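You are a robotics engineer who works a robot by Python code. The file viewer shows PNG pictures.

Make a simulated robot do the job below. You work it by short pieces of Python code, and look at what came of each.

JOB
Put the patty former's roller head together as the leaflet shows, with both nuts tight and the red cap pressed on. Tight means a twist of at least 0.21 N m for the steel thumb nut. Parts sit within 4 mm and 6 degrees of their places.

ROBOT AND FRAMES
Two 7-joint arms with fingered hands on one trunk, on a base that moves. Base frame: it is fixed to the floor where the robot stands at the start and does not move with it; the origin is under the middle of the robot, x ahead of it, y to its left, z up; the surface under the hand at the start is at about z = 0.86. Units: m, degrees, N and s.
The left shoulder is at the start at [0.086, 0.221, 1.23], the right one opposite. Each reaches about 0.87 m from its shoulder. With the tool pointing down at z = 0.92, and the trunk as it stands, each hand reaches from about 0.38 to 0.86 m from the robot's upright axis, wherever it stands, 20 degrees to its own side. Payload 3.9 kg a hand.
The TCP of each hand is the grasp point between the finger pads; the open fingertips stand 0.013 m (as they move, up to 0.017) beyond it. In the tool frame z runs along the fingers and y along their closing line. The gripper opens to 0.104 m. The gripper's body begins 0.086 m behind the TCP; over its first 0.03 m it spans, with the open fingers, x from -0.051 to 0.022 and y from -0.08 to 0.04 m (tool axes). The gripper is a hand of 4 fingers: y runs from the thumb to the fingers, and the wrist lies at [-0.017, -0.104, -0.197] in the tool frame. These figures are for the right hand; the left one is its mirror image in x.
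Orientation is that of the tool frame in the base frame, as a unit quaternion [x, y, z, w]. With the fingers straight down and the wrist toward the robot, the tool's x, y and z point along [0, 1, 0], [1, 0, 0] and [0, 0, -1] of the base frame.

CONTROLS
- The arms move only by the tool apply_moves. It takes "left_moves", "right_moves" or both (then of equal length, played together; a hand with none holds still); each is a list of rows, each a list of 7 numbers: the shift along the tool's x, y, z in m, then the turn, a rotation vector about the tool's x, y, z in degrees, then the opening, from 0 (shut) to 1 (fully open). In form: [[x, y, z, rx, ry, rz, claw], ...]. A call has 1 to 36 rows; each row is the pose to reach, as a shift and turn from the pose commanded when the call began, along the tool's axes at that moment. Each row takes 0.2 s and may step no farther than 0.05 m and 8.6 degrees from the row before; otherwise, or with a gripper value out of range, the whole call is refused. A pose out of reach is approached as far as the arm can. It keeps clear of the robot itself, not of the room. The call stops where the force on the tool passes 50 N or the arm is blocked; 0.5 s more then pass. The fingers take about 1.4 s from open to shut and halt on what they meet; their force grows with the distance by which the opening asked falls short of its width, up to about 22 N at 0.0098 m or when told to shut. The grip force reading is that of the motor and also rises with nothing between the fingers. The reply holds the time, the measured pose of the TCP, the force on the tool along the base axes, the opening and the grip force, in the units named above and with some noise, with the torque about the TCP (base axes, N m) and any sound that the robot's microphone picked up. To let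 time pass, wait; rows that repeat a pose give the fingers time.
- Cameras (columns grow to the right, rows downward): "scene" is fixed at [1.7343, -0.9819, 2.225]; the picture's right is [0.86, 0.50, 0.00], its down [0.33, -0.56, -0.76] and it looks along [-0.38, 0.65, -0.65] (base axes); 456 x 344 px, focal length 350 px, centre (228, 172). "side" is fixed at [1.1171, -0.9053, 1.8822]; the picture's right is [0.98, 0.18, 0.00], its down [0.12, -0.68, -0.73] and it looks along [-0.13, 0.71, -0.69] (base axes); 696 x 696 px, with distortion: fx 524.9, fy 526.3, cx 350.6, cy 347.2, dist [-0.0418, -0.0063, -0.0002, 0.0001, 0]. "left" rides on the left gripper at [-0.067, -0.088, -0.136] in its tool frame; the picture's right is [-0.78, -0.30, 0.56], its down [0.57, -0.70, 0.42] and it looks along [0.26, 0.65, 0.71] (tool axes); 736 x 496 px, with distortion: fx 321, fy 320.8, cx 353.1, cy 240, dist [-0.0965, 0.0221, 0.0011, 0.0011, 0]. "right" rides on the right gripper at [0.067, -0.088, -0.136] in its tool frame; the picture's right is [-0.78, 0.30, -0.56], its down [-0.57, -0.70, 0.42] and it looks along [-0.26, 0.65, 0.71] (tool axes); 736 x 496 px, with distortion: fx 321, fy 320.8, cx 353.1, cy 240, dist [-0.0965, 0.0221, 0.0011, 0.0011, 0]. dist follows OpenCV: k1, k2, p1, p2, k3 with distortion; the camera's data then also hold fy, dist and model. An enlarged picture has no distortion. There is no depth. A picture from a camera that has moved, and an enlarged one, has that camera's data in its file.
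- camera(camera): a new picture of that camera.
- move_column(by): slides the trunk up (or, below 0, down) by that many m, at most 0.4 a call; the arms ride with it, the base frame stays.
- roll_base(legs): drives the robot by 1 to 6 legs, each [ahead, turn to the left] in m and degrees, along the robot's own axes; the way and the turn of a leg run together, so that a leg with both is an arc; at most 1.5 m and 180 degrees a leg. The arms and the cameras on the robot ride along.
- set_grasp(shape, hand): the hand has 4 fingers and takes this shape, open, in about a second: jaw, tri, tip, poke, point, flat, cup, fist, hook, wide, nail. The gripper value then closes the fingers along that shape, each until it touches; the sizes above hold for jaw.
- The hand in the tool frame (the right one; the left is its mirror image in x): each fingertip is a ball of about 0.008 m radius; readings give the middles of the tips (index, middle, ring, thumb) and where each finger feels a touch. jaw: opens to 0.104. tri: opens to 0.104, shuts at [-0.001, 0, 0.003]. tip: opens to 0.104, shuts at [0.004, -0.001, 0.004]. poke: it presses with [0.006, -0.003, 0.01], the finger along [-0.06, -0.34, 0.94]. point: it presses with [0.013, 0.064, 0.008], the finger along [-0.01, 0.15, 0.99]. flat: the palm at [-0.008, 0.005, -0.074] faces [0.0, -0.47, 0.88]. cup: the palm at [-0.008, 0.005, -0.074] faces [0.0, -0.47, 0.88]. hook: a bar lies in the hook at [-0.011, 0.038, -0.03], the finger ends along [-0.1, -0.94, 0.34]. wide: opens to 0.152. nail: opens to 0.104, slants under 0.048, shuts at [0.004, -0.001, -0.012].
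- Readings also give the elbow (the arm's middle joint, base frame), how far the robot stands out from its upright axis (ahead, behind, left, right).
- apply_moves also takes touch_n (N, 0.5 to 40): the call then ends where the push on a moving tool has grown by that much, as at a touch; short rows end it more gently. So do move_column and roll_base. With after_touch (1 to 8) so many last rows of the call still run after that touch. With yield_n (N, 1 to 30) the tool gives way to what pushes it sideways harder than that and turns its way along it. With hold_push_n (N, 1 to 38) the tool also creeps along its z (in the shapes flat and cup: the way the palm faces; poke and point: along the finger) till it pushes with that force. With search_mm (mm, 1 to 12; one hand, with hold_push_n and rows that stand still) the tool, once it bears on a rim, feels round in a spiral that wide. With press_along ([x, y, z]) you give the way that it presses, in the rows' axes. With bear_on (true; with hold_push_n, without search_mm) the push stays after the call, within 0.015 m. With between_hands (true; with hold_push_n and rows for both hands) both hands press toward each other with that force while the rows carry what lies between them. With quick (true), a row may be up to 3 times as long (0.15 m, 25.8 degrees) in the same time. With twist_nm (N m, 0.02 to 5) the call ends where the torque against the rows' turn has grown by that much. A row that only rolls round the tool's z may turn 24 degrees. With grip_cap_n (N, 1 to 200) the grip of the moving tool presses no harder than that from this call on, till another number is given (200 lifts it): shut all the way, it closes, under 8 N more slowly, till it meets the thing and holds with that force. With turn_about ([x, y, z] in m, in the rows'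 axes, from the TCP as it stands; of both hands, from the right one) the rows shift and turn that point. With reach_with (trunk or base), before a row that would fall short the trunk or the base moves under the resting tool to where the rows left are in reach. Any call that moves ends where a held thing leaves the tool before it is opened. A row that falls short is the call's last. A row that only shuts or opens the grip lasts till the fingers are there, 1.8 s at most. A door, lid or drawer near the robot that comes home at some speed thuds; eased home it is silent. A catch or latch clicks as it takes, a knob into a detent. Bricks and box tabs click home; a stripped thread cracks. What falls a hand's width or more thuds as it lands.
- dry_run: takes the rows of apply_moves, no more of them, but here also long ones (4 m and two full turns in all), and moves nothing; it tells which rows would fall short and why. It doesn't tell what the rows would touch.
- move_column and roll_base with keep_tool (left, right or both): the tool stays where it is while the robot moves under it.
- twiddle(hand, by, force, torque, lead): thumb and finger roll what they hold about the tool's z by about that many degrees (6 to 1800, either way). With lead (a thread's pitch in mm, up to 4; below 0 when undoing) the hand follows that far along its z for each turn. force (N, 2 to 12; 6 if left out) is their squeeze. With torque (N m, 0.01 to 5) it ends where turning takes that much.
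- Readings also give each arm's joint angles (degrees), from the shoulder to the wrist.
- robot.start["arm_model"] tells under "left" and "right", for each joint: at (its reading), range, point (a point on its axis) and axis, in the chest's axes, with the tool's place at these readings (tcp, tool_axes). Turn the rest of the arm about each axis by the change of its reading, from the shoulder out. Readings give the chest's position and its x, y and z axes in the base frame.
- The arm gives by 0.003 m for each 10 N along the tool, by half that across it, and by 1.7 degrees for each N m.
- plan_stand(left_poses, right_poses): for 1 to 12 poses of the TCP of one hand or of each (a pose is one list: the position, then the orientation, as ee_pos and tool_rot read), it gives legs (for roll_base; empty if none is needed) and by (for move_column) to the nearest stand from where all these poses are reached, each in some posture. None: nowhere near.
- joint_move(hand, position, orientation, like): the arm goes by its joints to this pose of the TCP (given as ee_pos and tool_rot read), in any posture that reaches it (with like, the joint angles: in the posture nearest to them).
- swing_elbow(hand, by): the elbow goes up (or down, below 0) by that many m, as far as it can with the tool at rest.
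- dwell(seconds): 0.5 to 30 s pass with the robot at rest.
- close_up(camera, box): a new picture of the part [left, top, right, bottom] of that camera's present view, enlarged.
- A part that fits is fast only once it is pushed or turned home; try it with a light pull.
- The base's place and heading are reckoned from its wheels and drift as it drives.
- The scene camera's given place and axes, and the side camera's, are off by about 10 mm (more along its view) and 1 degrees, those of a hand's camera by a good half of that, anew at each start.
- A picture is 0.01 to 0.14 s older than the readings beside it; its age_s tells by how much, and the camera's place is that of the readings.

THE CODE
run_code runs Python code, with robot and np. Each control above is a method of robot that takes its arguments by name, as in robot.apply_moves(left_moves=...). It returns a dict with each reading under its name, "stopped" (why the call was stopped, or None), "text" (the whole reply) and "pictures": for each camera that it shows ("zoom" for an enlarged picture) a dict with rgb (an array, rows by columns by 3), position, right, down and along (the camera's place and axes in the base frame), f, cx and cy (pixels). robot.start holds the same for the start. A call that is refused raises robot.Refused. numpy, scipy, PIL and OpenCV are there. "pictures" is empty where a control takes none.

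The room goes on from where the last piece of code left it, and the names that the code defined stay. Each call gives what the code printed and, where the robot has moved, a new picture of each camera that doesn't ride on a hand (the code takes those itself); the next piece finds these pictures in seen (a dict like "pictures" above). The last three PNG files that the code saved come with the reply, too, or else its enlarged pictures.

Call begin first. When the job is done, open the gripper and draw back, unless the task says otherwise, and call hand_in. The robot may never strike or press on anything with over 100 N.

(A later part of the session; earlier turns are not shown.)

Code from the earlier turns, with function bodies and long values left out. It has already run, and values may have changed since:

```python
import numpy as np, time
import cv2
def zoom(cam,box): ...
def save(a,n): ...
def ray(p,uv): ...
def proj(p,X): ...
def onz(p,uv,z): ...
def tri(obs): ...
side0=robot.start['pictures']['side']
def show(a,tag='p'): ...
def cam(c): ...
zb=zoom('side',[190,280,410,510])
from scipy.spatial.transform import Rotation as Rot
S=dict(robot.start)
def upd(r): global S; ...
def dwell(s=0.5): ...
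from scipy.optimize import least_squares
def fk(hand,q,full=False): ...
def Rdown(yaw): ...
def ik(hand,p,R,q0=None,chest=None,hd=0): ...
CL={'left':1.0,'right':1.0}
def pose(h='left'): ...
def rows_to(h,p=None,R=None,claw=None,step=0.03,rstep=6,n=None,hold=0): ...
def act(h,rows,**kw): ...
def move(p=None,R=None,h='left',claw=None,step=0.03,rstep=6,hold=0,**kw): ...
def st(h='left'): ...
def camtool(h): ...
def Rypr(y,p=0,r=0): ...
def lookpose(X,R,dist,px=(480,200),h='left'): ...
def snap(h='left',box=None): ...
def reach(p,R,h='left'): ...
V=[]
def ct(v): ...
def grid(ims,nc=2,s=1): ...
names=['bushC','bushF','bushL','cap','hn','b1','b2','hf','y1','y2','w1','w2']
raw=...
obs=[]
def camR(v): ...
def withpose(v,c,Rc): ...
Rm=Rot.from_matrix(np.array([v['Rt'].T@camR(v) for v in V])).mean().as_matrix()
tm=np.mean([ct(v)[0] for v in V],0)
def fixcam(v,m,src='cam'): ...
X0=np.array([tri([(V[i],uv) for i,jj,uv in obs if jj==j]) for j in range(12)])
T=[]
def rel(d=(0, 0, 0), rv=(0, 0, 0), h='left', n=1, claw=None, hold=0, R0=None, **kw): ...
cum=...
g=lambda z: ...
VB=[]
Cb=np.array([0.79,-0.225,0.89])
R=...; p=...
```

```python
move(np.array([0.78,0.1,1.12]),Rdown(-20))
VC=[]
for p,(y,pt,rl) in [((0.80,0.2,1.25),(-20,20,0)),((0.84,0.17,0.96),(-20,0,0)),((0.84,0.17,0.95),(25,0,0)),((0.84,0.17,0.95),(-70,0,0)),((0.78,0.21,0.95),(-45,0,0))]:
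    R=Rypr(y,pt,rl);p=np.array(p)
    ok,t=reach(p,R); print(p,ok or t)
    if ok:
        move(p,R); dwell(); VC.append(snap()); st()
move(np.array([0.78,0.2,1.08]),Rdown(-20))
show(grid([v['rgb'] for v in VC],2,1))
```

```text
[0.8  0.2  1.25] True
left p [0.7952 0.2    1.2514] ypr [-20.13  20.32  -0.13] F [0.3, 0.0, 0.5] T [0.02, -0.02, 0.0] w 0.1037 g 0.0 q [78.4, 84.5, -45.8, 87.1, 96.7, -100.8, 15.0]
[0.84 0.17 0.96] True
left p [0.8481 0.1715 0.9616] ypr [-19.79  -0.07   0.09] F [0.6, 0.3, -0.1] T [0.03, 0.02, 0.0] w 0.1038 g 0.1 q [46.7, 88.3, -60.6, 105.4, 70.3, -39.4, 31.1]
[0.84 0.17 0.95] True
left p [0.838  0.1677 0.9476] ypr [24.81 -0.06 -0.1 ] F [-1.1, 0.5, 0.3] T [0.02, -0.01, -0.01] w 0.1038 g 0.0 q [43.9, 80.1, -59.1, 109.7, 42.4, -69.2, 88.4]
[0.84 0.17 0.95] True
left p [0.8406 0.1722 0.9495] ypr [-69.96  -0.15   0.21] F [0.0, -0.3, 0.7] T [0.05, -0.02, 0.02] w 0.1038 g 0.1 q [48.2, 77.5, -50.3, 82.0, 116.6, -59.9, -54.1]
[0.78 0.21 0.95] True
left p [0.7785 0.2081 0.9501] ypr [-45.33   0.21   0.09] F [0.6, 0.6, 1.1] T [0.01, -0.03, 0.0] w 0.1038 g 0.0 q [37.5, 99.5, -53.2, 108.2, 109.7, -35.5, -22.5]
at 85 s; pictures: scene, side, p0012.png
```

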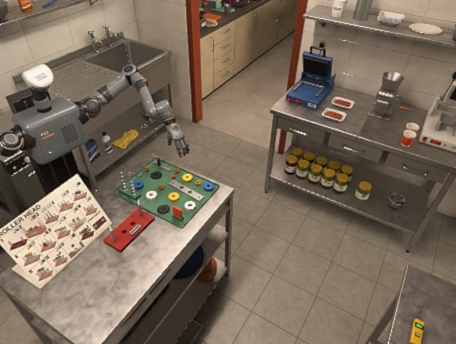

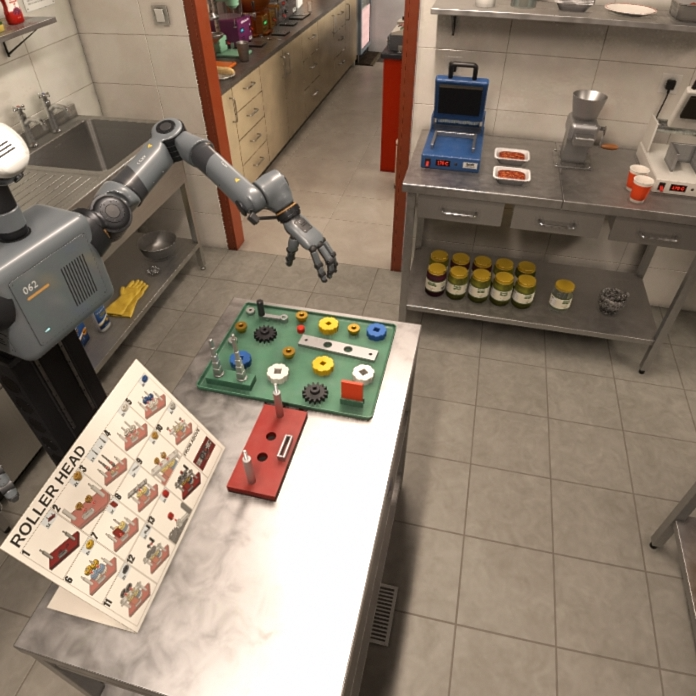

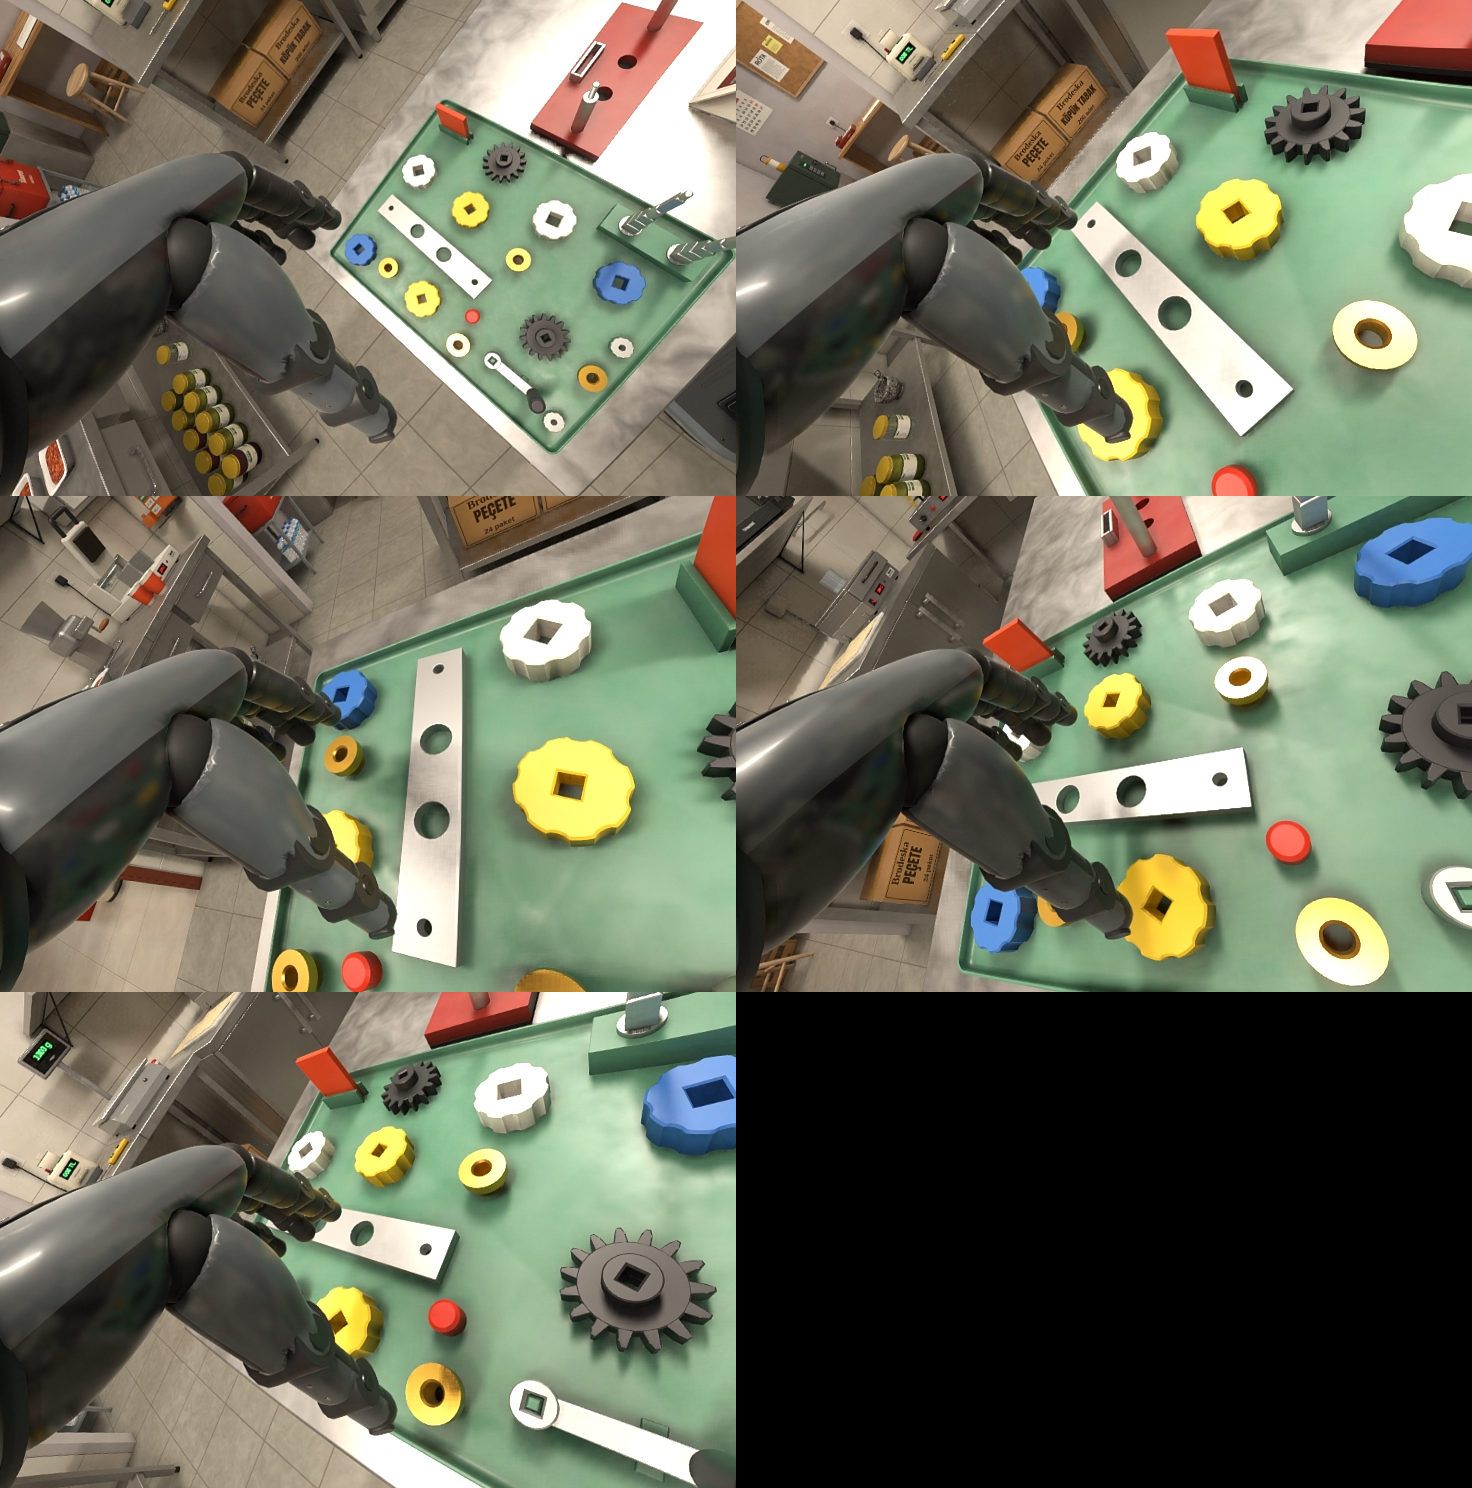

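```python
names+=['hP','hM','cA','cB','cC','cD','pP','pM','blF','blN','g1','g2','bushN']
# cA: +x+y, cB: -x+y, cC: -x-y, cD: +x-y corners of the plate top
ALL=V+VB+VC
add={8:dict(hP=(488,245),hM=(514,201),cA=(406,291),cB=(491,338),cC=(595,146),cD=(503,132),pP=(419,256),pM=(524,83),w1=(429,438),blF=(222,452),g1=(375,341),b1=(302,474),b2=(280,434)),
9:dict(hP=(1254,252),hM=(1250,199),cA=(1197,340),cB=(1321,343),cC=(1290,123),cD=(1192,143),pM=(1233,85),g1=(1197,416)),
10:dict(hP=(471,698),hM=(519,665),cB=(428,777),cC=(631,649),cD=(555,581),pP=(390,698),pM=(592,553),w1=(349,828),bushL=(222,906),cap=(247,886),g2=(286,945)),
11:dict(hP=(1244,725),hM=(1260,673),cA=(1181,777),cB=(1264,811),cC=(1335,593),cD=(1228,591),pP=(1183,794),pM=(1237,583),w1=(1236,899),y1=(1155,885),w2=(1101,839),bushC=(1211,946),hn=(1182,963),y2=(1143,974),g1=(1168,826)),
12:dict(bushC=(518,259),bushF=(388,267),bushL=(458,345),cap=(472,316),hn=(474,282),b1=(444,254),b2=(417,231),hf=(390,208),y1=(470,209),y2=(421,299),w1=(555,218),w2=(418,170),hM=(627,62),cA=(531,129),cB=(592,159),cC=(702,21),cD=(628,3),blF=(359,248),blN=(620,283),g2=(545,338),g1=(504,160),bushN=(593,378)),
13:dict(bushC=(1374,334),hn=(1244,388),b1=(1174,313),b2=(1128,263),hf=(1091,224),y1=(1238,212),w2=(1143,156),g1=(1313,106)),
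14:dict(bushF=(341,755),hn=(424,927),b1=(431,819),b2=(436,739),hf=(438,669),y1=(570,786),w2=(544,632),cap=(359,972),bushL=(291,977),blF=(342,694)),
15:dict(bushC=(1241,677),bushL=(1342,941),cap=(1288,841),hn=(1220,779),b1=(1131,791),b2=(1068,799),y1=(1113,700),y2=(1160,905),w1=(1223,604),blN=(1409,552),blF=(994,910)),
16:dict(bushC=(481,1166),bushL=(432,1394),cap=(446,1316),hn=(426,1249),b1=(362,1233),y1=(381,1150),w1=(509,1089),w2=(307,1149),g2=(632,1278),blN=(711,1095))}
obs2=list(obs)
for i,d in add.items():
    k=i-8 if i<12 else i-12
    for n,uv in d.items(): obs2.append((i,names.index(n),np.array(uv,float)-[k%2*736,k//2*496]))
for n,uv in dict(blN=(680,177),g2=(621,302),g1=(445,93)).items(): obs2.append((0,names.index(n),np.array(uv,float)))
obs2.append((4,names.index('bushN'),(np.array([808-515,610-347])+.5)/.7-.5)); obs2.append((5,names.index('bushN'),(np.array([397,973-694])+.5)/.7-.5))
sobs=dict(bushC=(315,213),bushF=(511,143),bushL=(354,104),cap=(352,142),hn=(368,181),b1=(433,195),b2=(494,209),hf=(562,223),y1=(419,251),y2=(436,132),w1=(283,275),w2=(541,277),hP=(262,470),hM=(235,533),cA=(372,398),cB=(242,375),cC=(128,623),cD=(276,655),pP=(275,314),pM=(182,516),blF=(581,149),g1=(396,325),g2=(244,149),bushN=(171,136))
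NP=len(names);NV=len(ALL)
X0=np.array([tri([(ALL[i],uv) for i,jj,uv in obs2 if jj==j]) for j in range(NP)])
def dcam(v,d):
    return withpose(v,np.array(v['position'])+d[:3],Rot.from_rotvec(d[3:6]).as_matrix()@camR(v))
byv=[[(j,uv) for i,j,uv in obs2 if i==k] for k in range(NV)]
byv=[(np.array([j for j,_ in b]),np.array([u for _,u in b])) for b in byv]
sj=np.array([names.index(n) for n in sobs]);suv=np.array(list(sobs.values()),float)
def unpack(x): return x[:6],x[6:12],x[12:12+6*NV].reshape(-1,6),x[12+6*NV:].reshape(-1,3)
def f(x,det=False):
    m,sd,D,P=unpack(x); r=[];pri=[]
    for k,v in enumerate(ALL):
        a=fixcam(v,m,'cam'); b=fixcam(v,m,'ee'); c=dcam(a,D[k])
        r.append((proj(c,P[byv[k][0]])-byv[k][1]).ravel()/0.6)
        pri+= [D[k,:3]/0.0008,D[k,3:]/0.0017,(c['position']-b['position'])/0.0008,Rot.from_matrix(camR(c)@camR(b).T).as_rotvec()/0.0017]
    r.append((proj(dcam(zb,sd),P[sj])-suv).ravel()/0.8)
    pri+=[sd[:3]/0.015,sd[3:]/0.02,m[:3]/0.006,m[3:]/0.012]
    if det: return r,pri
    return np.concatenate(r+pri)
t0=time.time()
s=least_squares(f,np.r_[np.zeros(12+6*NV),X0.ravel()],x_scale=1e-3,loss='soft_l1',f_scale=2,max_nfev=15)
m,sd,D,P=unpack(s.x); r,pri=f(s.x,True)
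print(time.time()-t0,'mount',m[:3]*1000,np.degrees(m[3:]),'side',sd[:3]*1000,np.degrees(sd[3:]))
print([round(float(a.std()),2) for a in r])
print(np.c_[D[:,:3]*1000,np.degrees(D[:,3:]),np.array(pri[2:4*NV:4])*0.8].round(2))
PT=dict(zip(names,P))
for n in names: print(n,PT[n])
```

```text
28.41510581970215 mount [5.6506 2.188  1.7195] [ 0.2597  0.1685 -0.2546] side [ 7.5948  9.9063 -8.604 ] [0.2963 0.2659 1.2605]
[0.69, 1.09, 2.87, 1.76, 1.22, 1.57, 1.42, 1.05, 1.56, 1.14, 1.22, 1.52, 2.78, 0.98, 0.79, 1.0, 1.13, 1.12]
[[-0.08 -0.41 -0.08  0.03  0.08 -0.09 -0.06 -0.68 -0.98]
 [-0.37 -0.3  -0.32 -0.    0.   -0.07 -0.15  1.24  0.3 ]
 [ 0.38 -1.03 -0.11 -0.05 -0.07 -0.11 -0.41  0.15  0.07]
 [-0.76  0.16 -0.31  0.03  0.04 -0.07  0.24  0.19  0.65]
 [-0.03 -0.21  0.73  0.04 -0.04  0.12 -0.08 -0.29 -0.38]
 [-0.16  0.1  -0.21  0.   -0.08  0.03  0.61 -0.13  0.89]
 [ 0.47  0.06  0.73  0.02  0.02  0.09 -0.19  0.67  0.13]
 [ 0.59  1.15  0.3   0.04  0.02  0.07 -0.67  0.06 -0.41]
 [ 0.11 -0.25  0.19  0.02 -0.06 -0.07  0.15  0.46  0.42]
 [ 0.4   0.17  0.6   0.    0.07  0.14 -0.52  0.6   0.25]
 [ 0.07  0.17 -0.03  0.03 -0.03 -0.02 -0.37  0.89 -0.19]
 [-0.73 -0.26  0.15  0.07  0.04 -0.1   0.08 -0.57  0.17]
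 [ 0.14 -1.72 -0.9  -0.07 -0.02 -0.04  0.23  0.09  0.44]
 [ 0.61 -0.46 -0.91  0.04  0.04  0.03  0.14  0.36 -0.7 ]
 [ 0.34 -0.13 -0.32 -0.01 -0.05 -0.03 -0.52  0.65  0.55]
 [ 0.39 -0.53 -0.67 -0.09  0.06 -0.14 -0.88 -0.4   0.  ]
 [ 0.79 -1.12 -1.29 -0.02 -0.01  0.01  0.07  1.18  0.98]]
bushC [0.7452 0.0864 0.8874]
bushF [0.9003 0.2162 0.8866]
bushL [0.7384 0.2428 0.8875]
cap [0.7478 0.1957 0.8772]
hn [0.7765 0.1511 0.8763]
b1 [0.8412 0.1438 0.876 ]
b2 [0.9    0.1373 0.8755]
hf [0.9653 0.1303 0.8757]
y1 [0.8479 0.0604 0.8839]
y2 [0.8249 0.2221 0.8824]
w1 [0.7389 0.0074 0.8841]
w2 [0.9609 0.0498 0.8832]
hP [ 0.7869 -0.1951  0.8817]
hM [ 0.7848 -0.2555  0.8818]
cA [ 0.85   -0.1062  0.8783]
cB [ 0.7392 -0.1053  0.8788]
cC [ 0.733  -0.3435  0.8802]
cD [ 0.8435 -0.347   0.8801]
pP [ 0.7872 -0.1304  0.9913]
pM [ 0.7828 -0.3203  0.9911]
blF [0.9654 0.2217 0.8859]
blN [0.6221 0.0343 0.8816]
g1 [ 0.8497 -0.0349  0.888 ]
g2 [0.6535 0.1558 0.8873]
bushN [0.5794 0.1618 0.8871]
at 85 s; pictures: none, as the robot has not moved
```

```python
lib = r'''
from scipy.ndimage import map_coordinates, gaussian_filter
def Rz(a): 
    a=np.radians(a);c,s=np.cos(a),np.sin(a);return np.array([[c,-s,0],[s,c,0],[0,0,1.]])
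def circ(r,z,n=36,c=(0,0),a0=0,a1=360):
    a=np.radians(a0+(a1-a0)*(np.arange(n)+.5)/n)
    return np.c_[c[0]+r*np.cos(a),c[1]+r*np.sin(a),np.full(n,z)],np.c_[-np.sin(a),np.cos(a),np.zeros(n)]
def line(a,b,n=10,m=0.08):
    a=np.array(a,float);b=np.array(b,float);t=np.linspace(m,1-m,n)[:,None]
    return a+(b-a)*t,np.tile((b-a)/np.linalg.norm(b-a),(n,1))
def rect(w,l,z,n=10,c=(0,0),m=0.12,n2=None):
    q=[(c[0]+sx*w/2,c[1]+sy*l/2,z) for sx,sy in [(1,1),(-1,1),(-1,-1),(1,-1)]]
    return cat([line(q[i],q[(i+1)%4],n if i%2==0 or n2 is None else n2,m) for i in range(4)])
def cat(L): return np.concatenate([a for a,_ in L]),np.concatenate([b for _,b in L])
def cyl(r,z0,z1,cl,n=8,c=(0,0)):
    d=cl[:2]-np.array(c);D=np.linalg.norm(d);a=np.arctan2(d[1],d[0]);b=np.arccos(min(1,r/D))
    return cat([line((c[0]+r*np.cos(a+s*b),c[1]+r*np.sin(a+s*b),z0),(c[0]+r*np.cos(a+s*b),c[1]+r*np.sin(a+s*b),z1),n) for s in (1,-1)])
def arc(r,z,cl,side=1,n=18,c=(0,0),half=80):
    d=cl[:2]-np.array(c);a=np.degrees(np.arctan2(d[1],d[0]))+(0 if side>0 else 180)
    return circ(r,z,n,c,a-half,a+half)
class Ob:
    # lengths in mm, angles in degrees; pose x,y,z,yaw,tx,ty
    def __init__(s,fn,**p): s.fn=fn; s.p=dict(yaw=0.,tx=0.,ty=0.); s.p.update(p)
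    def copy(s,fn=None,**k): return Ob(fn or s.fn,**{**s.p,**k})
    def T(s,p=None):
        p=p or s.p; R=Rz(p['yaw'])
        if p['tx'] or p['ty']: R=Rot.from_rotvec(np.radians([p['tx'],p['ty'],0])).as_matrix()@R
        return np.array([p['x'],p['y'],p['z']]),R
    def w(s,q): t,R=s.T(); return t+np.array(q,float)@R.T
    def pts(s,cpos,p=None):
        p=p or s.p;t,R=s.T(p);cl=R.T@(np.array(cpos)*1000-t);P,T=cat(s.fn(p,cl));return (t+P@R.T)/1000,T@R.T
    def __repr__(s): return ' '.join(f'{k}={v:.2f}' for k,v in s.p.items())
_IM={}
def prep(v):
    k=id(v['rgb'])
    if k not in _IM:
        if len(_IM)>60: _IM.clear()
        _IM[k]=(v['rgb'],cv2.GaussianBlur((v['rgb'].astype(np.float32)/255)**1.3*255,(0,0),0.7))
    return _IM[k][1]
def edges(v,P,T,w,thr=4,mask=None,sig=None):
    im=prep(v);u=proj(v,P);t=proj(v,P+T*1e-4)-u;t/=np.linalg.norm(t,axis=1)[:,None]+1e-12;n=np.c_[-t[:,1],t[:,0]]
    s=np.arange(-w-1,w+1.01,0.25);H,W=im.shape[:2]
    def samp(o):
        q=u[:,None,:]+s[None,:,None]*n[:,None,:]+o*t[:,None,:]
        return cv2.remap(im,q[...,0].astype(np.float32),q[...,1].astype(np.float32),cv2.INTER_LINEAR,borderMode=cv2.BORDER_REPLICATE)
    pr=(samp(-1)+samp(0)+samp(1))/3
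    g=np.linalg.norm(pr[:,4:]-pr[:,:-4],axis=2);ss=s[2:-2]
    ismax=np.zeros_like(g,bool);ismax[:,1:-1]=(g[:,1:-1]>=g[:,:-2])&(g[:,1:-1]>=g[:,2:])
    sc=np.sqrt(g)*ismax*np.exp(-0.5*(ss/(sig or w*0.8))**2)
    k=sc.argmax(1);i=np.arange(len(k));k=np.clip(k,1,len(ss)-2)
    a,b,c=g[i,k-1],g[i,k],g[i,k+1];den=a-2*b+c;off=ss[k]+0.25*np.where(den<-1e-6,0.5*(a-c)/np.minimum(den,-1e-6),0).clip(-1,1)
    ok=(b>thr)&(sc.max(1)>0)&(u[:,0]>3)&(u[:,0]<W-4)&(u[:,1]>3)&(u[:,1]<H-4)&((P-v['position'])@v['along']>0.02)
    mask=v.get('mask') if mask is None else mask
    if mask is not None: ok&=~mask[u[:,1].clip(0,H-1).astype(int),u[:,0].clip(0,W-1).astype(int)]
    return u+off[:,None]*n,n,ok
def overlay(v,obs,scale=1,box=None,col=(0,255,255),meas=None):
    im=v['rgb'].copy()
    o=np.zeros(2)
    if box is not None: im=im[box[1]:box[3],box[0]:box[2]];o=np.array(box[:2])
    im=cv2.resize(im,None,fx=scale,fy=scale,interpolation=cv2.INTER_CUBIC)
    for ob in obs:
        P,_=ob.pts(v['position'])
        for q in (proj(v,P)-o+0.5)*scale-0.5:
            if np.all(np.abs(q)<1e4): cv2.circle(im,(int(q[0]*16),int(q[1]*16)),18,col,-1,cv2.LINE_AA,4)
    return im
def fit(views,obs,free,ws=(6,4,2.5,2),cams=None,prior=None,vis=None,thr=4,quiet=False,wmm=False,fs=0.5):
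    """free: list of (ob or [obs],key); cams: list of (indices of views, sigma_t mm, sigma_r deg); prior: {(i): sigma}"""
    views=[dict(v) for v in views];base=[dict(v) for v in views];cams=cams or [];prior=prior or {}
    free=[(o if isinstance(o,list) else [o],k) for o,k in free]
    x=np.r_[[o[0].p[k] for o,k in free],np.zeros(6*len(cams))];x0=x.copy();nf=len(free)
    def put(x):
        for (o,k),a in zip(free,x):
            for oo in o: oo.p[k]=float(a)
        for j,(ii,_,_) in enumerate(cams):
            d=x[nf+6*j:nf+6*j+6]
            for i in ii: views[i]=dcam(base[i],np.r_[d[:3]/1000,np.radians(d[3:])])
    for w in ws:
        put(x);M=[]
        for i,v in enumerate(views):
            for j,o in enumerate(obs):
                if vis and not vis(i,j): continue
                P,T=o.pts(v['position'])
                wp=max(1.5,w*v['f']/1000/np.linalg.norm(P.mean(0)-v['position'])) if wmm else w
                u,n,ok=edges(v,P,T,wp,thr)
                if ok.sum()>3: M.append((i,o,u[ok],n[ok],ok,max(fs,wp/5)))
        def f(x,det=False):
            put(x);r=[((proj(views[i],o.pts(views[i]['position'])[0][ok])-u)*n).sum(1)/sg for i,o,u,n,ok,sg in M]
            if det: return r
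            r=np.concatenate(r);r=np.sign(r)*np.sqrt(np.log1p(r*r))
            p=[x[nf+6*j:nf+6*j+6]/np.r_[[a]*3,[b]*3] for j,(_,a,b) in enumerate(cams)]
            p+=[[(x[j]-x0[j])/prior[k]] for j,(o,k) in enumerate(free) if k in prior]
            return np.concatenate([r]+p)
        s=least_squares(lambda d:f(x+d),np.zeros(len(x)),diff_step=None,max_nfev=12,x_scale='jac');x=x+s.x
    r=f(x,True);cov=np.linalg.pinv(s.jac.T@s.jac);sd=np.sqrt(np.abs(np.diag(cov)))
    if not quiet:
        print(' '.join(f'{k}={x[j]:.2f}({sd[j]:.2f})' for j,(o,k) in enumerate(free)))
        for j in range(len(cams)): print('  cam',j,x[nf+6*j:nf+6*j+6].round(2))
        if len(M)<14: print('  inl',[(m[0],int((np.abs(a)<1.5).sum()),len(m[4])) for m,a in zip(M,r)])
    return views
'''
exec(lib)
def f_plate(p,cl):
    L=[rect(p['W'],p['L'],0,14,n2=24)]
    for s in (1,-1): L.append(circ(p['rh'],0,24,(0,s*p['dh'])))
    return L
def f_posts(p,cl):
    L=[]
    for s in (1,-1): L+=[cyl(p['rp'],10,p['hp']-4,cl,10,(0,s*p['dp'])),cyl(p['rs'],p['hp']+5,p['hs']-2,cl,5,(0,s*p['dp']))]
    return L
def f_plate2(p,cl): return f_plate(p,cl)+f_posts(p,cl)
def f_disc(p,cl): return [circ(p['r'],0,32)]
def f_bar(p,cl):
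    return [rect(p['W'],p['L'],0,6,n2=24)]+[circ(p['rh'],0,20,(0,s*p['dh'])) for s in (1,-1)]+[circ(p['rs'],0,10,(0,s*p['dp'])) for s in (1,-1)]
def f_sq(p,cl): return [rect(p['a'],p['a'],0,6)]
mm=lambda n:dict(zip('xyz',PT[n]*1000))
CV=[dcam(fixcam(v,m),D[k]) for k,v in enumerate(ALL)]
hm=np.zeros((496,736),np.uint8);cv2.fillPoly(hm,[np.array([(0,222),(130,175),(225,147),(300,178),(346,205),(345,235),(318,250),(292,268),(335,325),(340,360),(400,400),(400,445),(370,448),(300,405),(240,385),(170,325),(60,430),(25,495),(0,495)])],1)
for v in CV: v['mask']=hm>0
plate=Ob(f_plate,x=785.9,y=-225.3,z=880,yaw=-1.6,W=110,L=240,dh=30,rh=11)
print(PT['cA']-PT['cB'],(PT['cA']+PT['cB']+PT['cC']+PT['cD'])/4)
show(grid([overlay(CV[i],[plate],2,(380,80,660,360)) for i in (8,9,10,11)],2))
```

```text
[ 0.1107 -0.001  -0.0004] [ 0.7914 -0.2255  0.8794]
at 85 s; pictures: p0013.png
```

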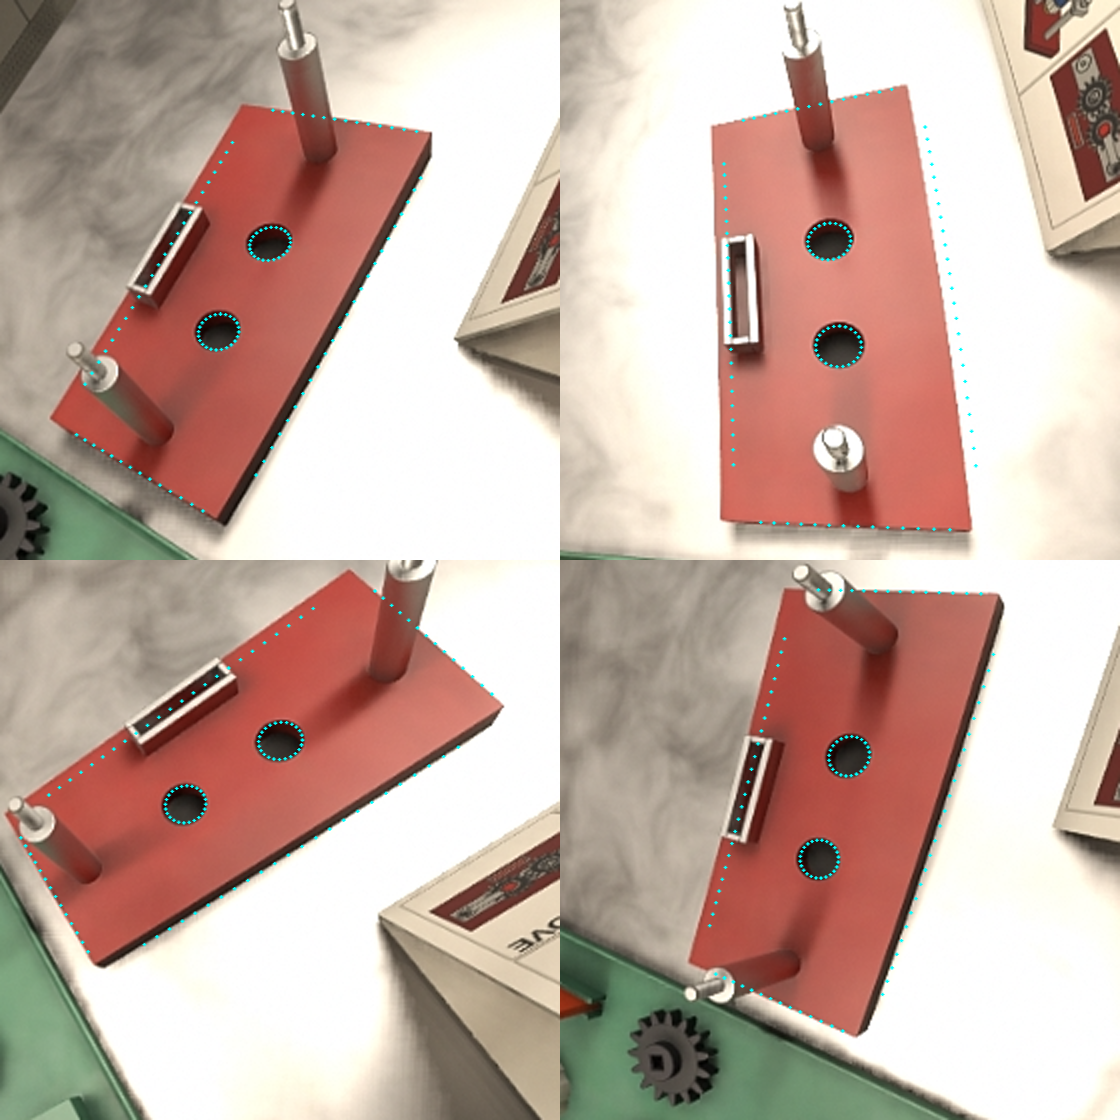

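```python
def f_plate(p,cl):
    L=[rect(p['W'],p['L'],0,14,(p['ox'],0),n2=24,m=0.05)]
    for s in (1,-1): L.append(circ(p['rh'],0,24,(0,s*p['dh'])))
    return L
SIDE=dcam(side0,sd); SIDEP=(SIDE['position'].copy(),camR(SIDE))
def sidez(X,zf=6):
    c=proj(withpose(side0,*SIDEP),np.array(X)/1000)[0]; h=348/zf
    z=dict(zoom('side',[c[0]-h,c[1]-h,c[0]+h,c[1]+h])); return withpose(z,*SIDEP)
SZ=[sidez((790,-225,910),5.2),sidez((680,150,880),5),sidez((880,130,880),5)]
plate=Ob(f_plate2,x=785.9,y=-225.3,z=880,yaw=-1.4,W=110,L=240,dh=30,rh=11.8,ox=5.3,rp=9,dp=95,hp=90,hs=111,rs=4)
bush={n:Ob(f_disc,r=16,**mm(n)) for n in ['bushC','bushF','bushL','bushN']}
bar=Ob(f_bar,x=870.8,y=140.6,z=875.8,yaw=-6.3-90,W=36,L=220,rh=11.8,dh=30,rs=4.8,dp=95)
OB=[plate,bar]+list(bush.values())
show(grid([overlay(z,OB) for z in SZ]+[overlay(CV[14],OB)],2))
```

```text
at 85 s; pictures: p0014.png
```

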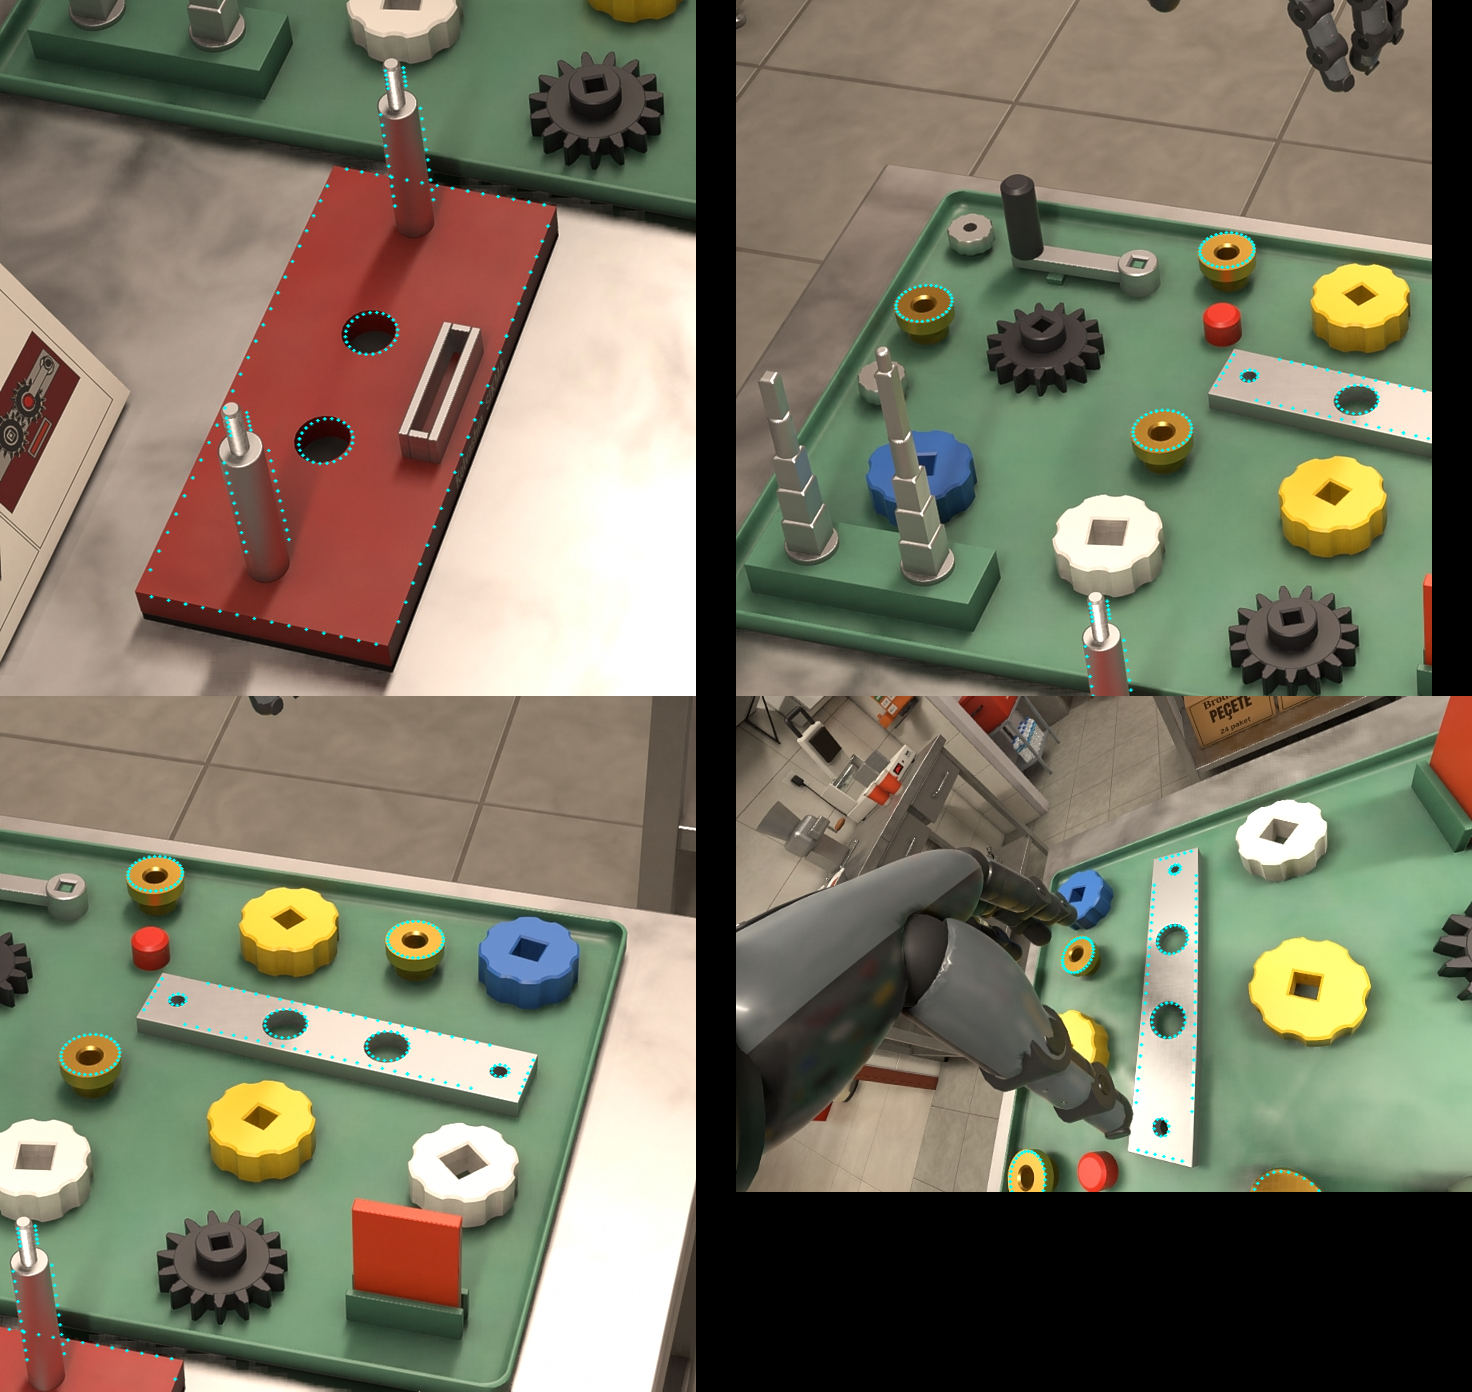

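```python
def fit(views,obs,free,ws=(6,4,2.5,2),cams=None,prior=None,vis=None,thr=4,quiet=False,wmm=False,fs=0.5,nit=4):
    views=[dict(v) for v in views];base=[dict(v) for v in views];cams=cams or [];prior=prior or {}
    free=[(o if isinstance(o,list) else [o],k) for o,k in free];nf=len(free)
    x=np.r_[[o[0].p[k] for o,k in free],np.zeros(6*len(cams))];x0=x.copy();N=len(x)
    c_of={i:j for j,(ii,_,_) in enumerate(cams) for i in ii}
    Wp=np.array([1/prior[k] if k in prior else 1e-2 for o,k in free]+[1/q for _,a,b in cams for q in [a]*3+[b]*3])
    mk=lambda i,d: dcam(base[i],np.r_[d[:3]/1000,np.radians(d[3:])])
    def put():
        for (o,k),a in zip(free,x):
            for oo in o: oo.p[k]=float(a)
        for i,j in c_of.items(): views[i]=mk(i,x[nf+6*j:nf+6*j+6])
    for w in ws:
        put();M=[]
        for i,v in enumerate(views):
            for j,o in enumerate(obs):
                if vis and not vis(i,j): continue
                P,T=o.pts(v['position'])
                wp=max(1.5,w*v['f']/1000/np.linalg.norm(P.mean(0)-v['position'])) if wmm else w
                u,n,ok=edges(v,P,T,wp,thr)
                if ok.sum()>3: M.append((i,o,u[ok],n[ok],ok,max(fs,wp/4)))
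        for it in range(nit):
            put();H=np.diag(Wp**2);g=Wp**2*(x-x0);RR=[];pv={}
            for i,o,u,n,ok,sg in M:
                v=views[i];P=o.pts(v['position'])[0][ok];res=lambda v,P:((proj(v,P)-u)*n).sum(1)/sg
                r=res(v,P);RR.append(r*sg);J=[];ix=[]
                for j,(oo,k) in enumerate(free):
                    if any(o is a for a in oo):
                        J.append((res(v,o.pts(v['position'],{**o.p,k:o.p[k]+0.01})[0][ok])-r)/0.01);ix.append(j)
                if i in c_of:
                    j=c_of[i];d=x[nf+6*j:nf+6*j+6]
                    if i not in pv: pv[i]=[mk(i,d+0.005*e) for e in np.eye(6)]
                    for q in range(6): J.append((res(pv[i][q],P)-r)/0.005);ix.append(nf+6*j+q)
                if not ix: continue
                J=np.array(J).T;wt=1/(1+r*r)**1.5
                H[np.ix_(ix,ix)]+=J.T@(J*wt[:,None]);g[ix]+=J.T@(wt*r)
            x=x-np.linalg.solve(H,g)
    put();sd=np.sqrt(np.diag(np.linalg.inv(H)))
    if not quiet:
        print(' '.join(f'{k}={x[j]:.2f}({sd[j]:.2f})' for j,(o,k) in enumerate(free)))
        for j in range(len(cams)): print('  cam',j,x[nf+6*j:nf+6*j+6].round(2))
        a=np.abs(np.concatenate(RR));print('  med px %.2f'%np.median(a),[(m_[0],int((np.abs(r)<1).sum()),len(m_[4])) for m_,r in zip(M,RR)] if len(M)<14 else '')
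    return views
F=lambda o,ks:[(o,k) for k in ks.split()]
bl=list(bush.values())
free=F(plate,'x y z yaw W L dh rh ox rp dp rs')+F(bar,'x y z yaw W L rh dh rs dp')+[a for b in bl for a in F(b,'x y')]+F(bl,'z r')
t0=time.time()
out=fit(CV+SZ,OB,free,ws=(3.5,2.5,2,1.5),cams=[([i],0.7,0.1) for i in range(17)]+[([17,18,19],5,0.3)],wmm=False)
print(time.time()-t0)
show(grid([overlay(z,OB) for z in out[17:20]]+[overlay(out[14],OB)],2))
```

```text
x=786.08(0.25) y=-225.53(0.38) z=882.41(0.39) yaw=-1.58(0.03) W=111.80(0.12) L=239.76(0.25) dh=30.01(0.05) rh=12.26(0.03) ox=5.95(0.03) rp=8.91(0.02) dp=94.98(0.11) rs=3.95(0.03) x=871.15(0.26) y=140.29(0.21) z=876.43(0.38) yaw=-96.28(0.03) W=39.62(0.06) L=223.30(0.24) rh=12.37(0.03) dh=29.96(0.04) rs=4.64(0.03) dp=94.87(0.11) x=745.72(0.20) y=86.37(0.20) x=901.01(0.29) y=216.15(0.24) x=738.99(0.21) y=242.46(0.24) x=579.22(0.24) y=162.01(0.21) z=887.86(0.37) r=17.01(0.02)
  cam 0 [-0.15  0.43  0.2  -0.11 -0.05 -0.03]
  cam 1 [ 0.25 -0.12 -0.45 -0.03 -0.02  0.02]
  cam 2 [ 0.39  0.12  0.04  0.   -0.02  0.04]
  cam 3 [-0.09 -0.29 -0.23  0.   -0.06  0.06]
  cam 4 [-0.2  -0.3   0.13 -0.02 -0.05 -0.02]
  cam 5 [-0.43 -0.68 -0.42  0.06 -0.11  0.04]
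  cam 6 [-0.25 -0.12 -0.08 -0.06  0.03 -0.11]
  cam 7 [ 0.45  1.1  -0.08 -0.08  0.02 -0.06]
  cam 8 [ 0.08  0.11 -0.28 -0.07 -0.05 -0.08]
  cam 9 [-0.01  0.19  0.46 -0.03 -0.08 -0.05]
  cam 10 [ 0.28 -0.76  0.12 -0.08 -0.05  0.05]
  cam 11 [ 0.13  0.42 -0.23 -0.09 -0.05 -0.03]
  cam 12 [-0.04  0.31 -0.27 -0.02 -0.02 -0.01]
  cam 13 [-0.31 -0.38  0.55  0.01 -0.05 -0.07]
  cam 14 [ 0.35 -0.27 -0.47 -0.07 -0.08  0.03]
  cam 15 [-0.33  0.34  0.43 -0.05 -0.02  0.05]
  cam 16 [-0.2  -0.1   0.52 -0.03  0.03 -0.02]
  cam 17 [ 5.32  0.28  2.41 -0.04  0.13  0.1 ]
  med px 0.11 
12.30841588973999
at 85 s; pictures: p0015.png
```

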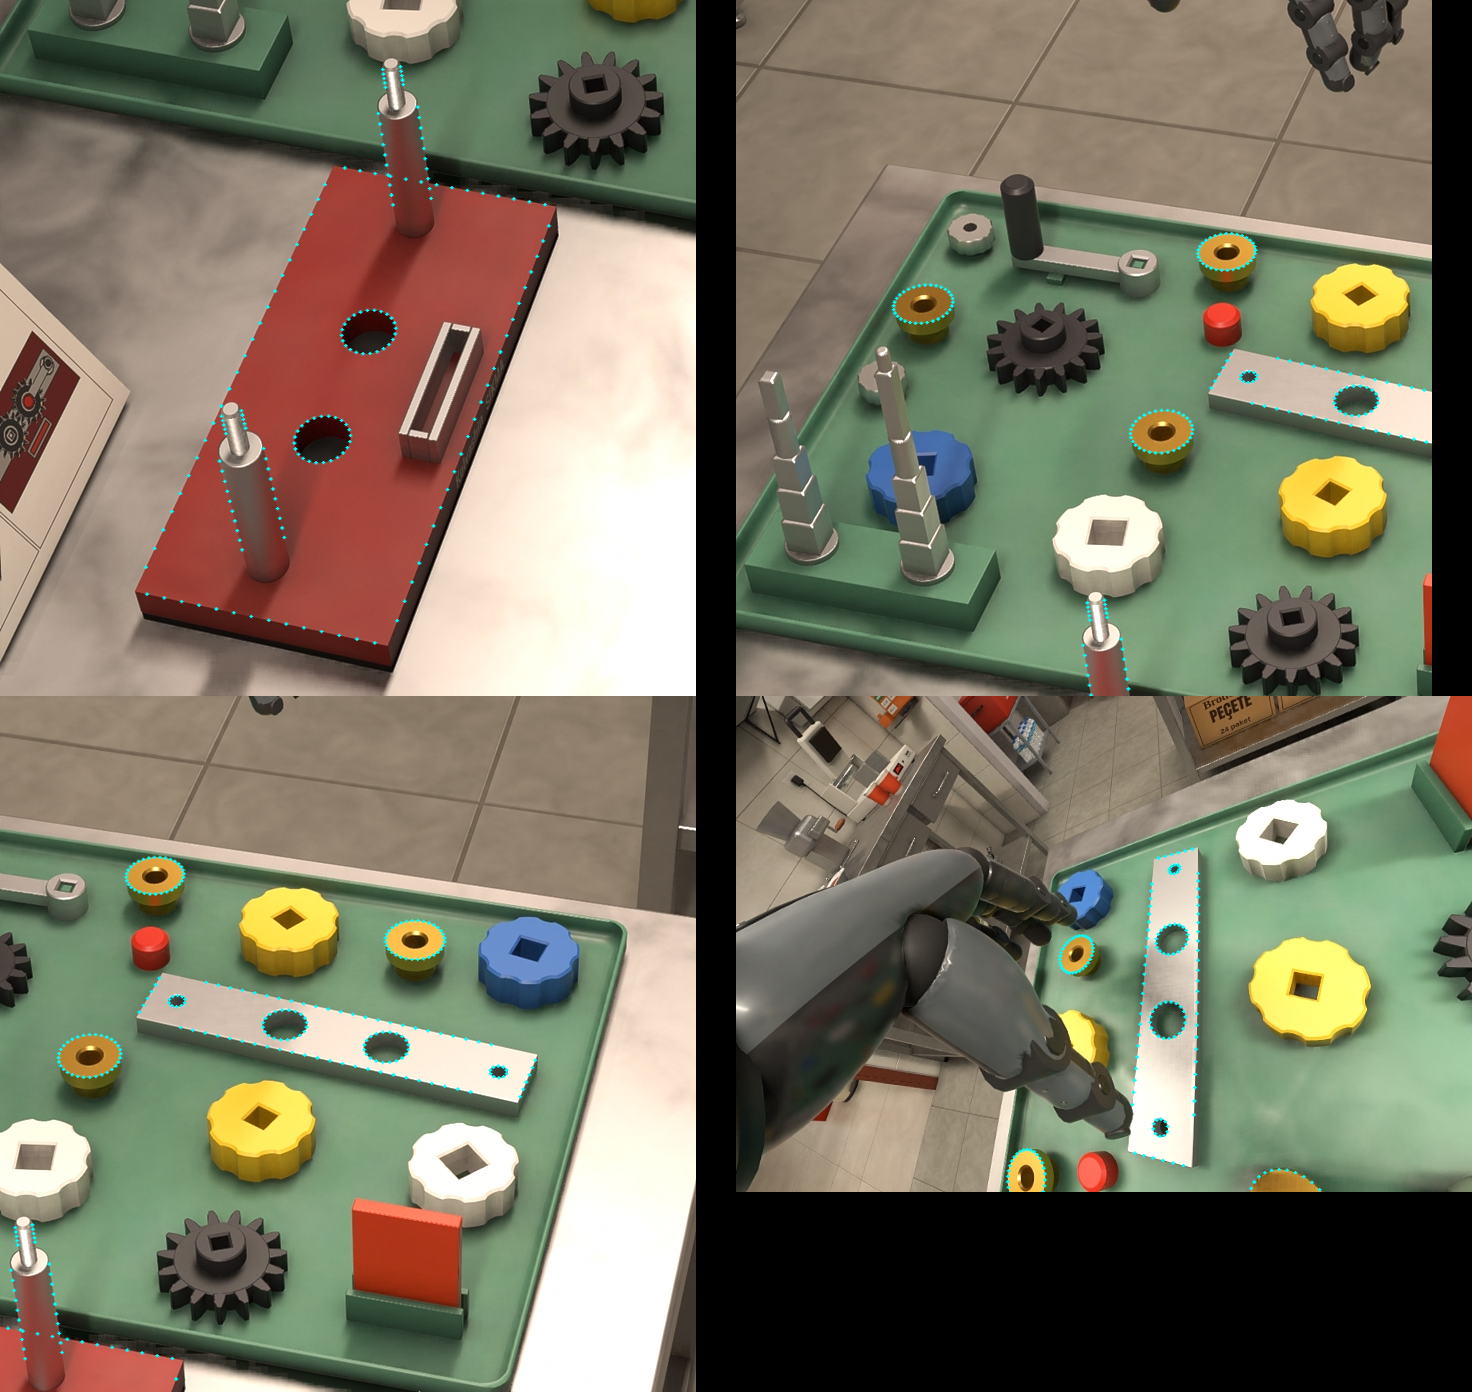

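```python
CV=out[:17];SZ=out[17:];SIDEP=(SZ[0]['position'].copy(),camR(SZ[0]))
def f(x):
    G=Rot.from_rotvec(x[9:12]).as_matrix();c0=np.array([0.79,-0.05,0.88]);r=[]
    for v,o in zip(ALL,CV):
        pc=G@(o['position']-c0)+c0+x[6:9];Rc=G@camR(o)
        for src in ['cam','ee']:
            a=fixcam(v,x[:6],src);r+=[(a['position']-pc)/0.0007,Rot.from_matrix(camR(a)@Rc.T).as_rotvec()/0.0012]
    return np.concatenate(r)
s=least_squares(f,np.r_[m,np.zeros(6)],x_scale=1e-3);x=s.x;sdv=np.sqrt(np.diag(np.linalg.inv(s.jac.T@s.jac)))
print(x[:3]*1000,np.degrees(x[3:6]),x[6:9]*1000,np.degrees(x[9:]));print(sdv*1000)
r=f(x).reshape(17,2,2,3);print('pos sd cam/ee',r[:,:,0].std(0)*0.7,'rot',np.degrees(r[:,:,1].std(0)*0.0012))
print(np.c_[r[:,0,0]*0.7,r[:,1,0]*0.7].round(1))
# mount in my fitted world (no global shift)
s2=least_squares(lambda y:f(np.r_[y,np.zeros(6)]),x[:6],x_scale=1e-3);print(s2.x*1000,s2.cost,s.cost)
```

```text
[6.3337 2.5426 1.9068] [ 0.3234  0.1651 -0.2422] [-0.5299 -0.0358 -0.611 ] [ 0.0107  0.0044 -0.0305]
[0.3497 0.2456 0.4634 0.4399 0.3792 0.528  0.2658 0.2491 0.5403 0.3388 0.369  0.5705]
pos sd cam/ee [[0.4824 0.6609 0.591 ]
 [0.3978 0.4812 0.5163]] rot [[0.0482 0.0529 0.069 ]
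 [0.0681 0.0639 0.0751]]
[[ 0.   0.3 -0.  -0.   0.6  0.9]
 [ 0.   0.5  0.6 -0.2 -1.   0. ]
 [-0.8  0.7 -0.   0.  -0.5 -0.2]
 [ 0.6 -0.1  0.7 -0.4 -0.1 -0.3]
 [ 0.5 -0.  -0.8  0.5  0.   0.3]
 [ 0.5  0.1  0.7 -0.3  0.4 -0.4]
 [-0.3  0.2 -0.7  0.4 -0.4 -0.1]
 [-1.1 -1.8 -0.3  0.2 -0.7  0.4]
 [-0.1  0.1  0.  -0.1 -0.6 -0.2]
 [-0.3 -0.  -1.   0.6 -0.5 -0.7]
 [-0.3  0.3 -0.   0.2 -0.4  0.1]
 [ 0.8  0.2  0.1 -0.   0.5  0.1]
 [-0.3  1.4  1.2 -0.4 -0.4 -0.1]
 [-0.3  0.7  0.3  0.2 -0.1  0.1]
 [-0.4  0.1  0.7  0.4 -0.7 -0.2]
 [-0.1  0.5  0.1  1.2  0.3 -0.5]
 [-0.7  1.3  0.7  0.1 -1.  -1.6]]
[ 5.7873  2.2637  1.6638  5.5202  2.7541 -4.7419] 80.66263040023358 77.44283665690035
at 85 s; pictures: none, as the robot has not moved
```

```python
MOUNT=s2.x.copy()
def fix(v):
    a=fixcam(v,MOUNT,'cam');b=fixcam(v,MOUNT,'ee')
    R=Rot.from_matrix([camR(a),camR(b)]).mean([0.6,0.4]).as_matrix()
    return withpose(v,0.45*a['position']+0.55*b['position'],R)
RTC=Rm@Rot.from_rotvec(MOUNT[3:]).as_matrix(); TTC=tm+Rm@MOUNT[:3]   # camera in tool frame
def tcp_of(v):
    Rt=camR(v)@RTC.T; return (v['position']-Rt@TTC)*1000,Rt
def L0(): return fix(snap())
def LZ(X,zf=3,v0=None):
    v0=v0 or L0(); c=proj(v0,np.array(X)/1000)[0];w,h=368/zf,248/zf
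    c=np.clip(c,[w,h],[736-w,496-h])
    z=snap(box=[c[0]-w,c[1]-h,c[0]+w,c[1]+h]); return withpose(z,v0['position'],camR(v0))
R=Rypr(-75,0,0);p=lookpose((0.625,-0.035,0.95),R,0.27,(490,200));print(p,reach(p,R))
```

```text
[0.7062 0.0506 1.0362] (True, 'every row is in reach\nleft fingertips at the last pose, as now bent (base frame): [[0.71, -0.006, 1.032], [0.732, -0.001, 1.031], [0.756, 0.005, 1.035], [0.691, 0.112, 1.034]]')
at 85 s; pictures: scene, side
```

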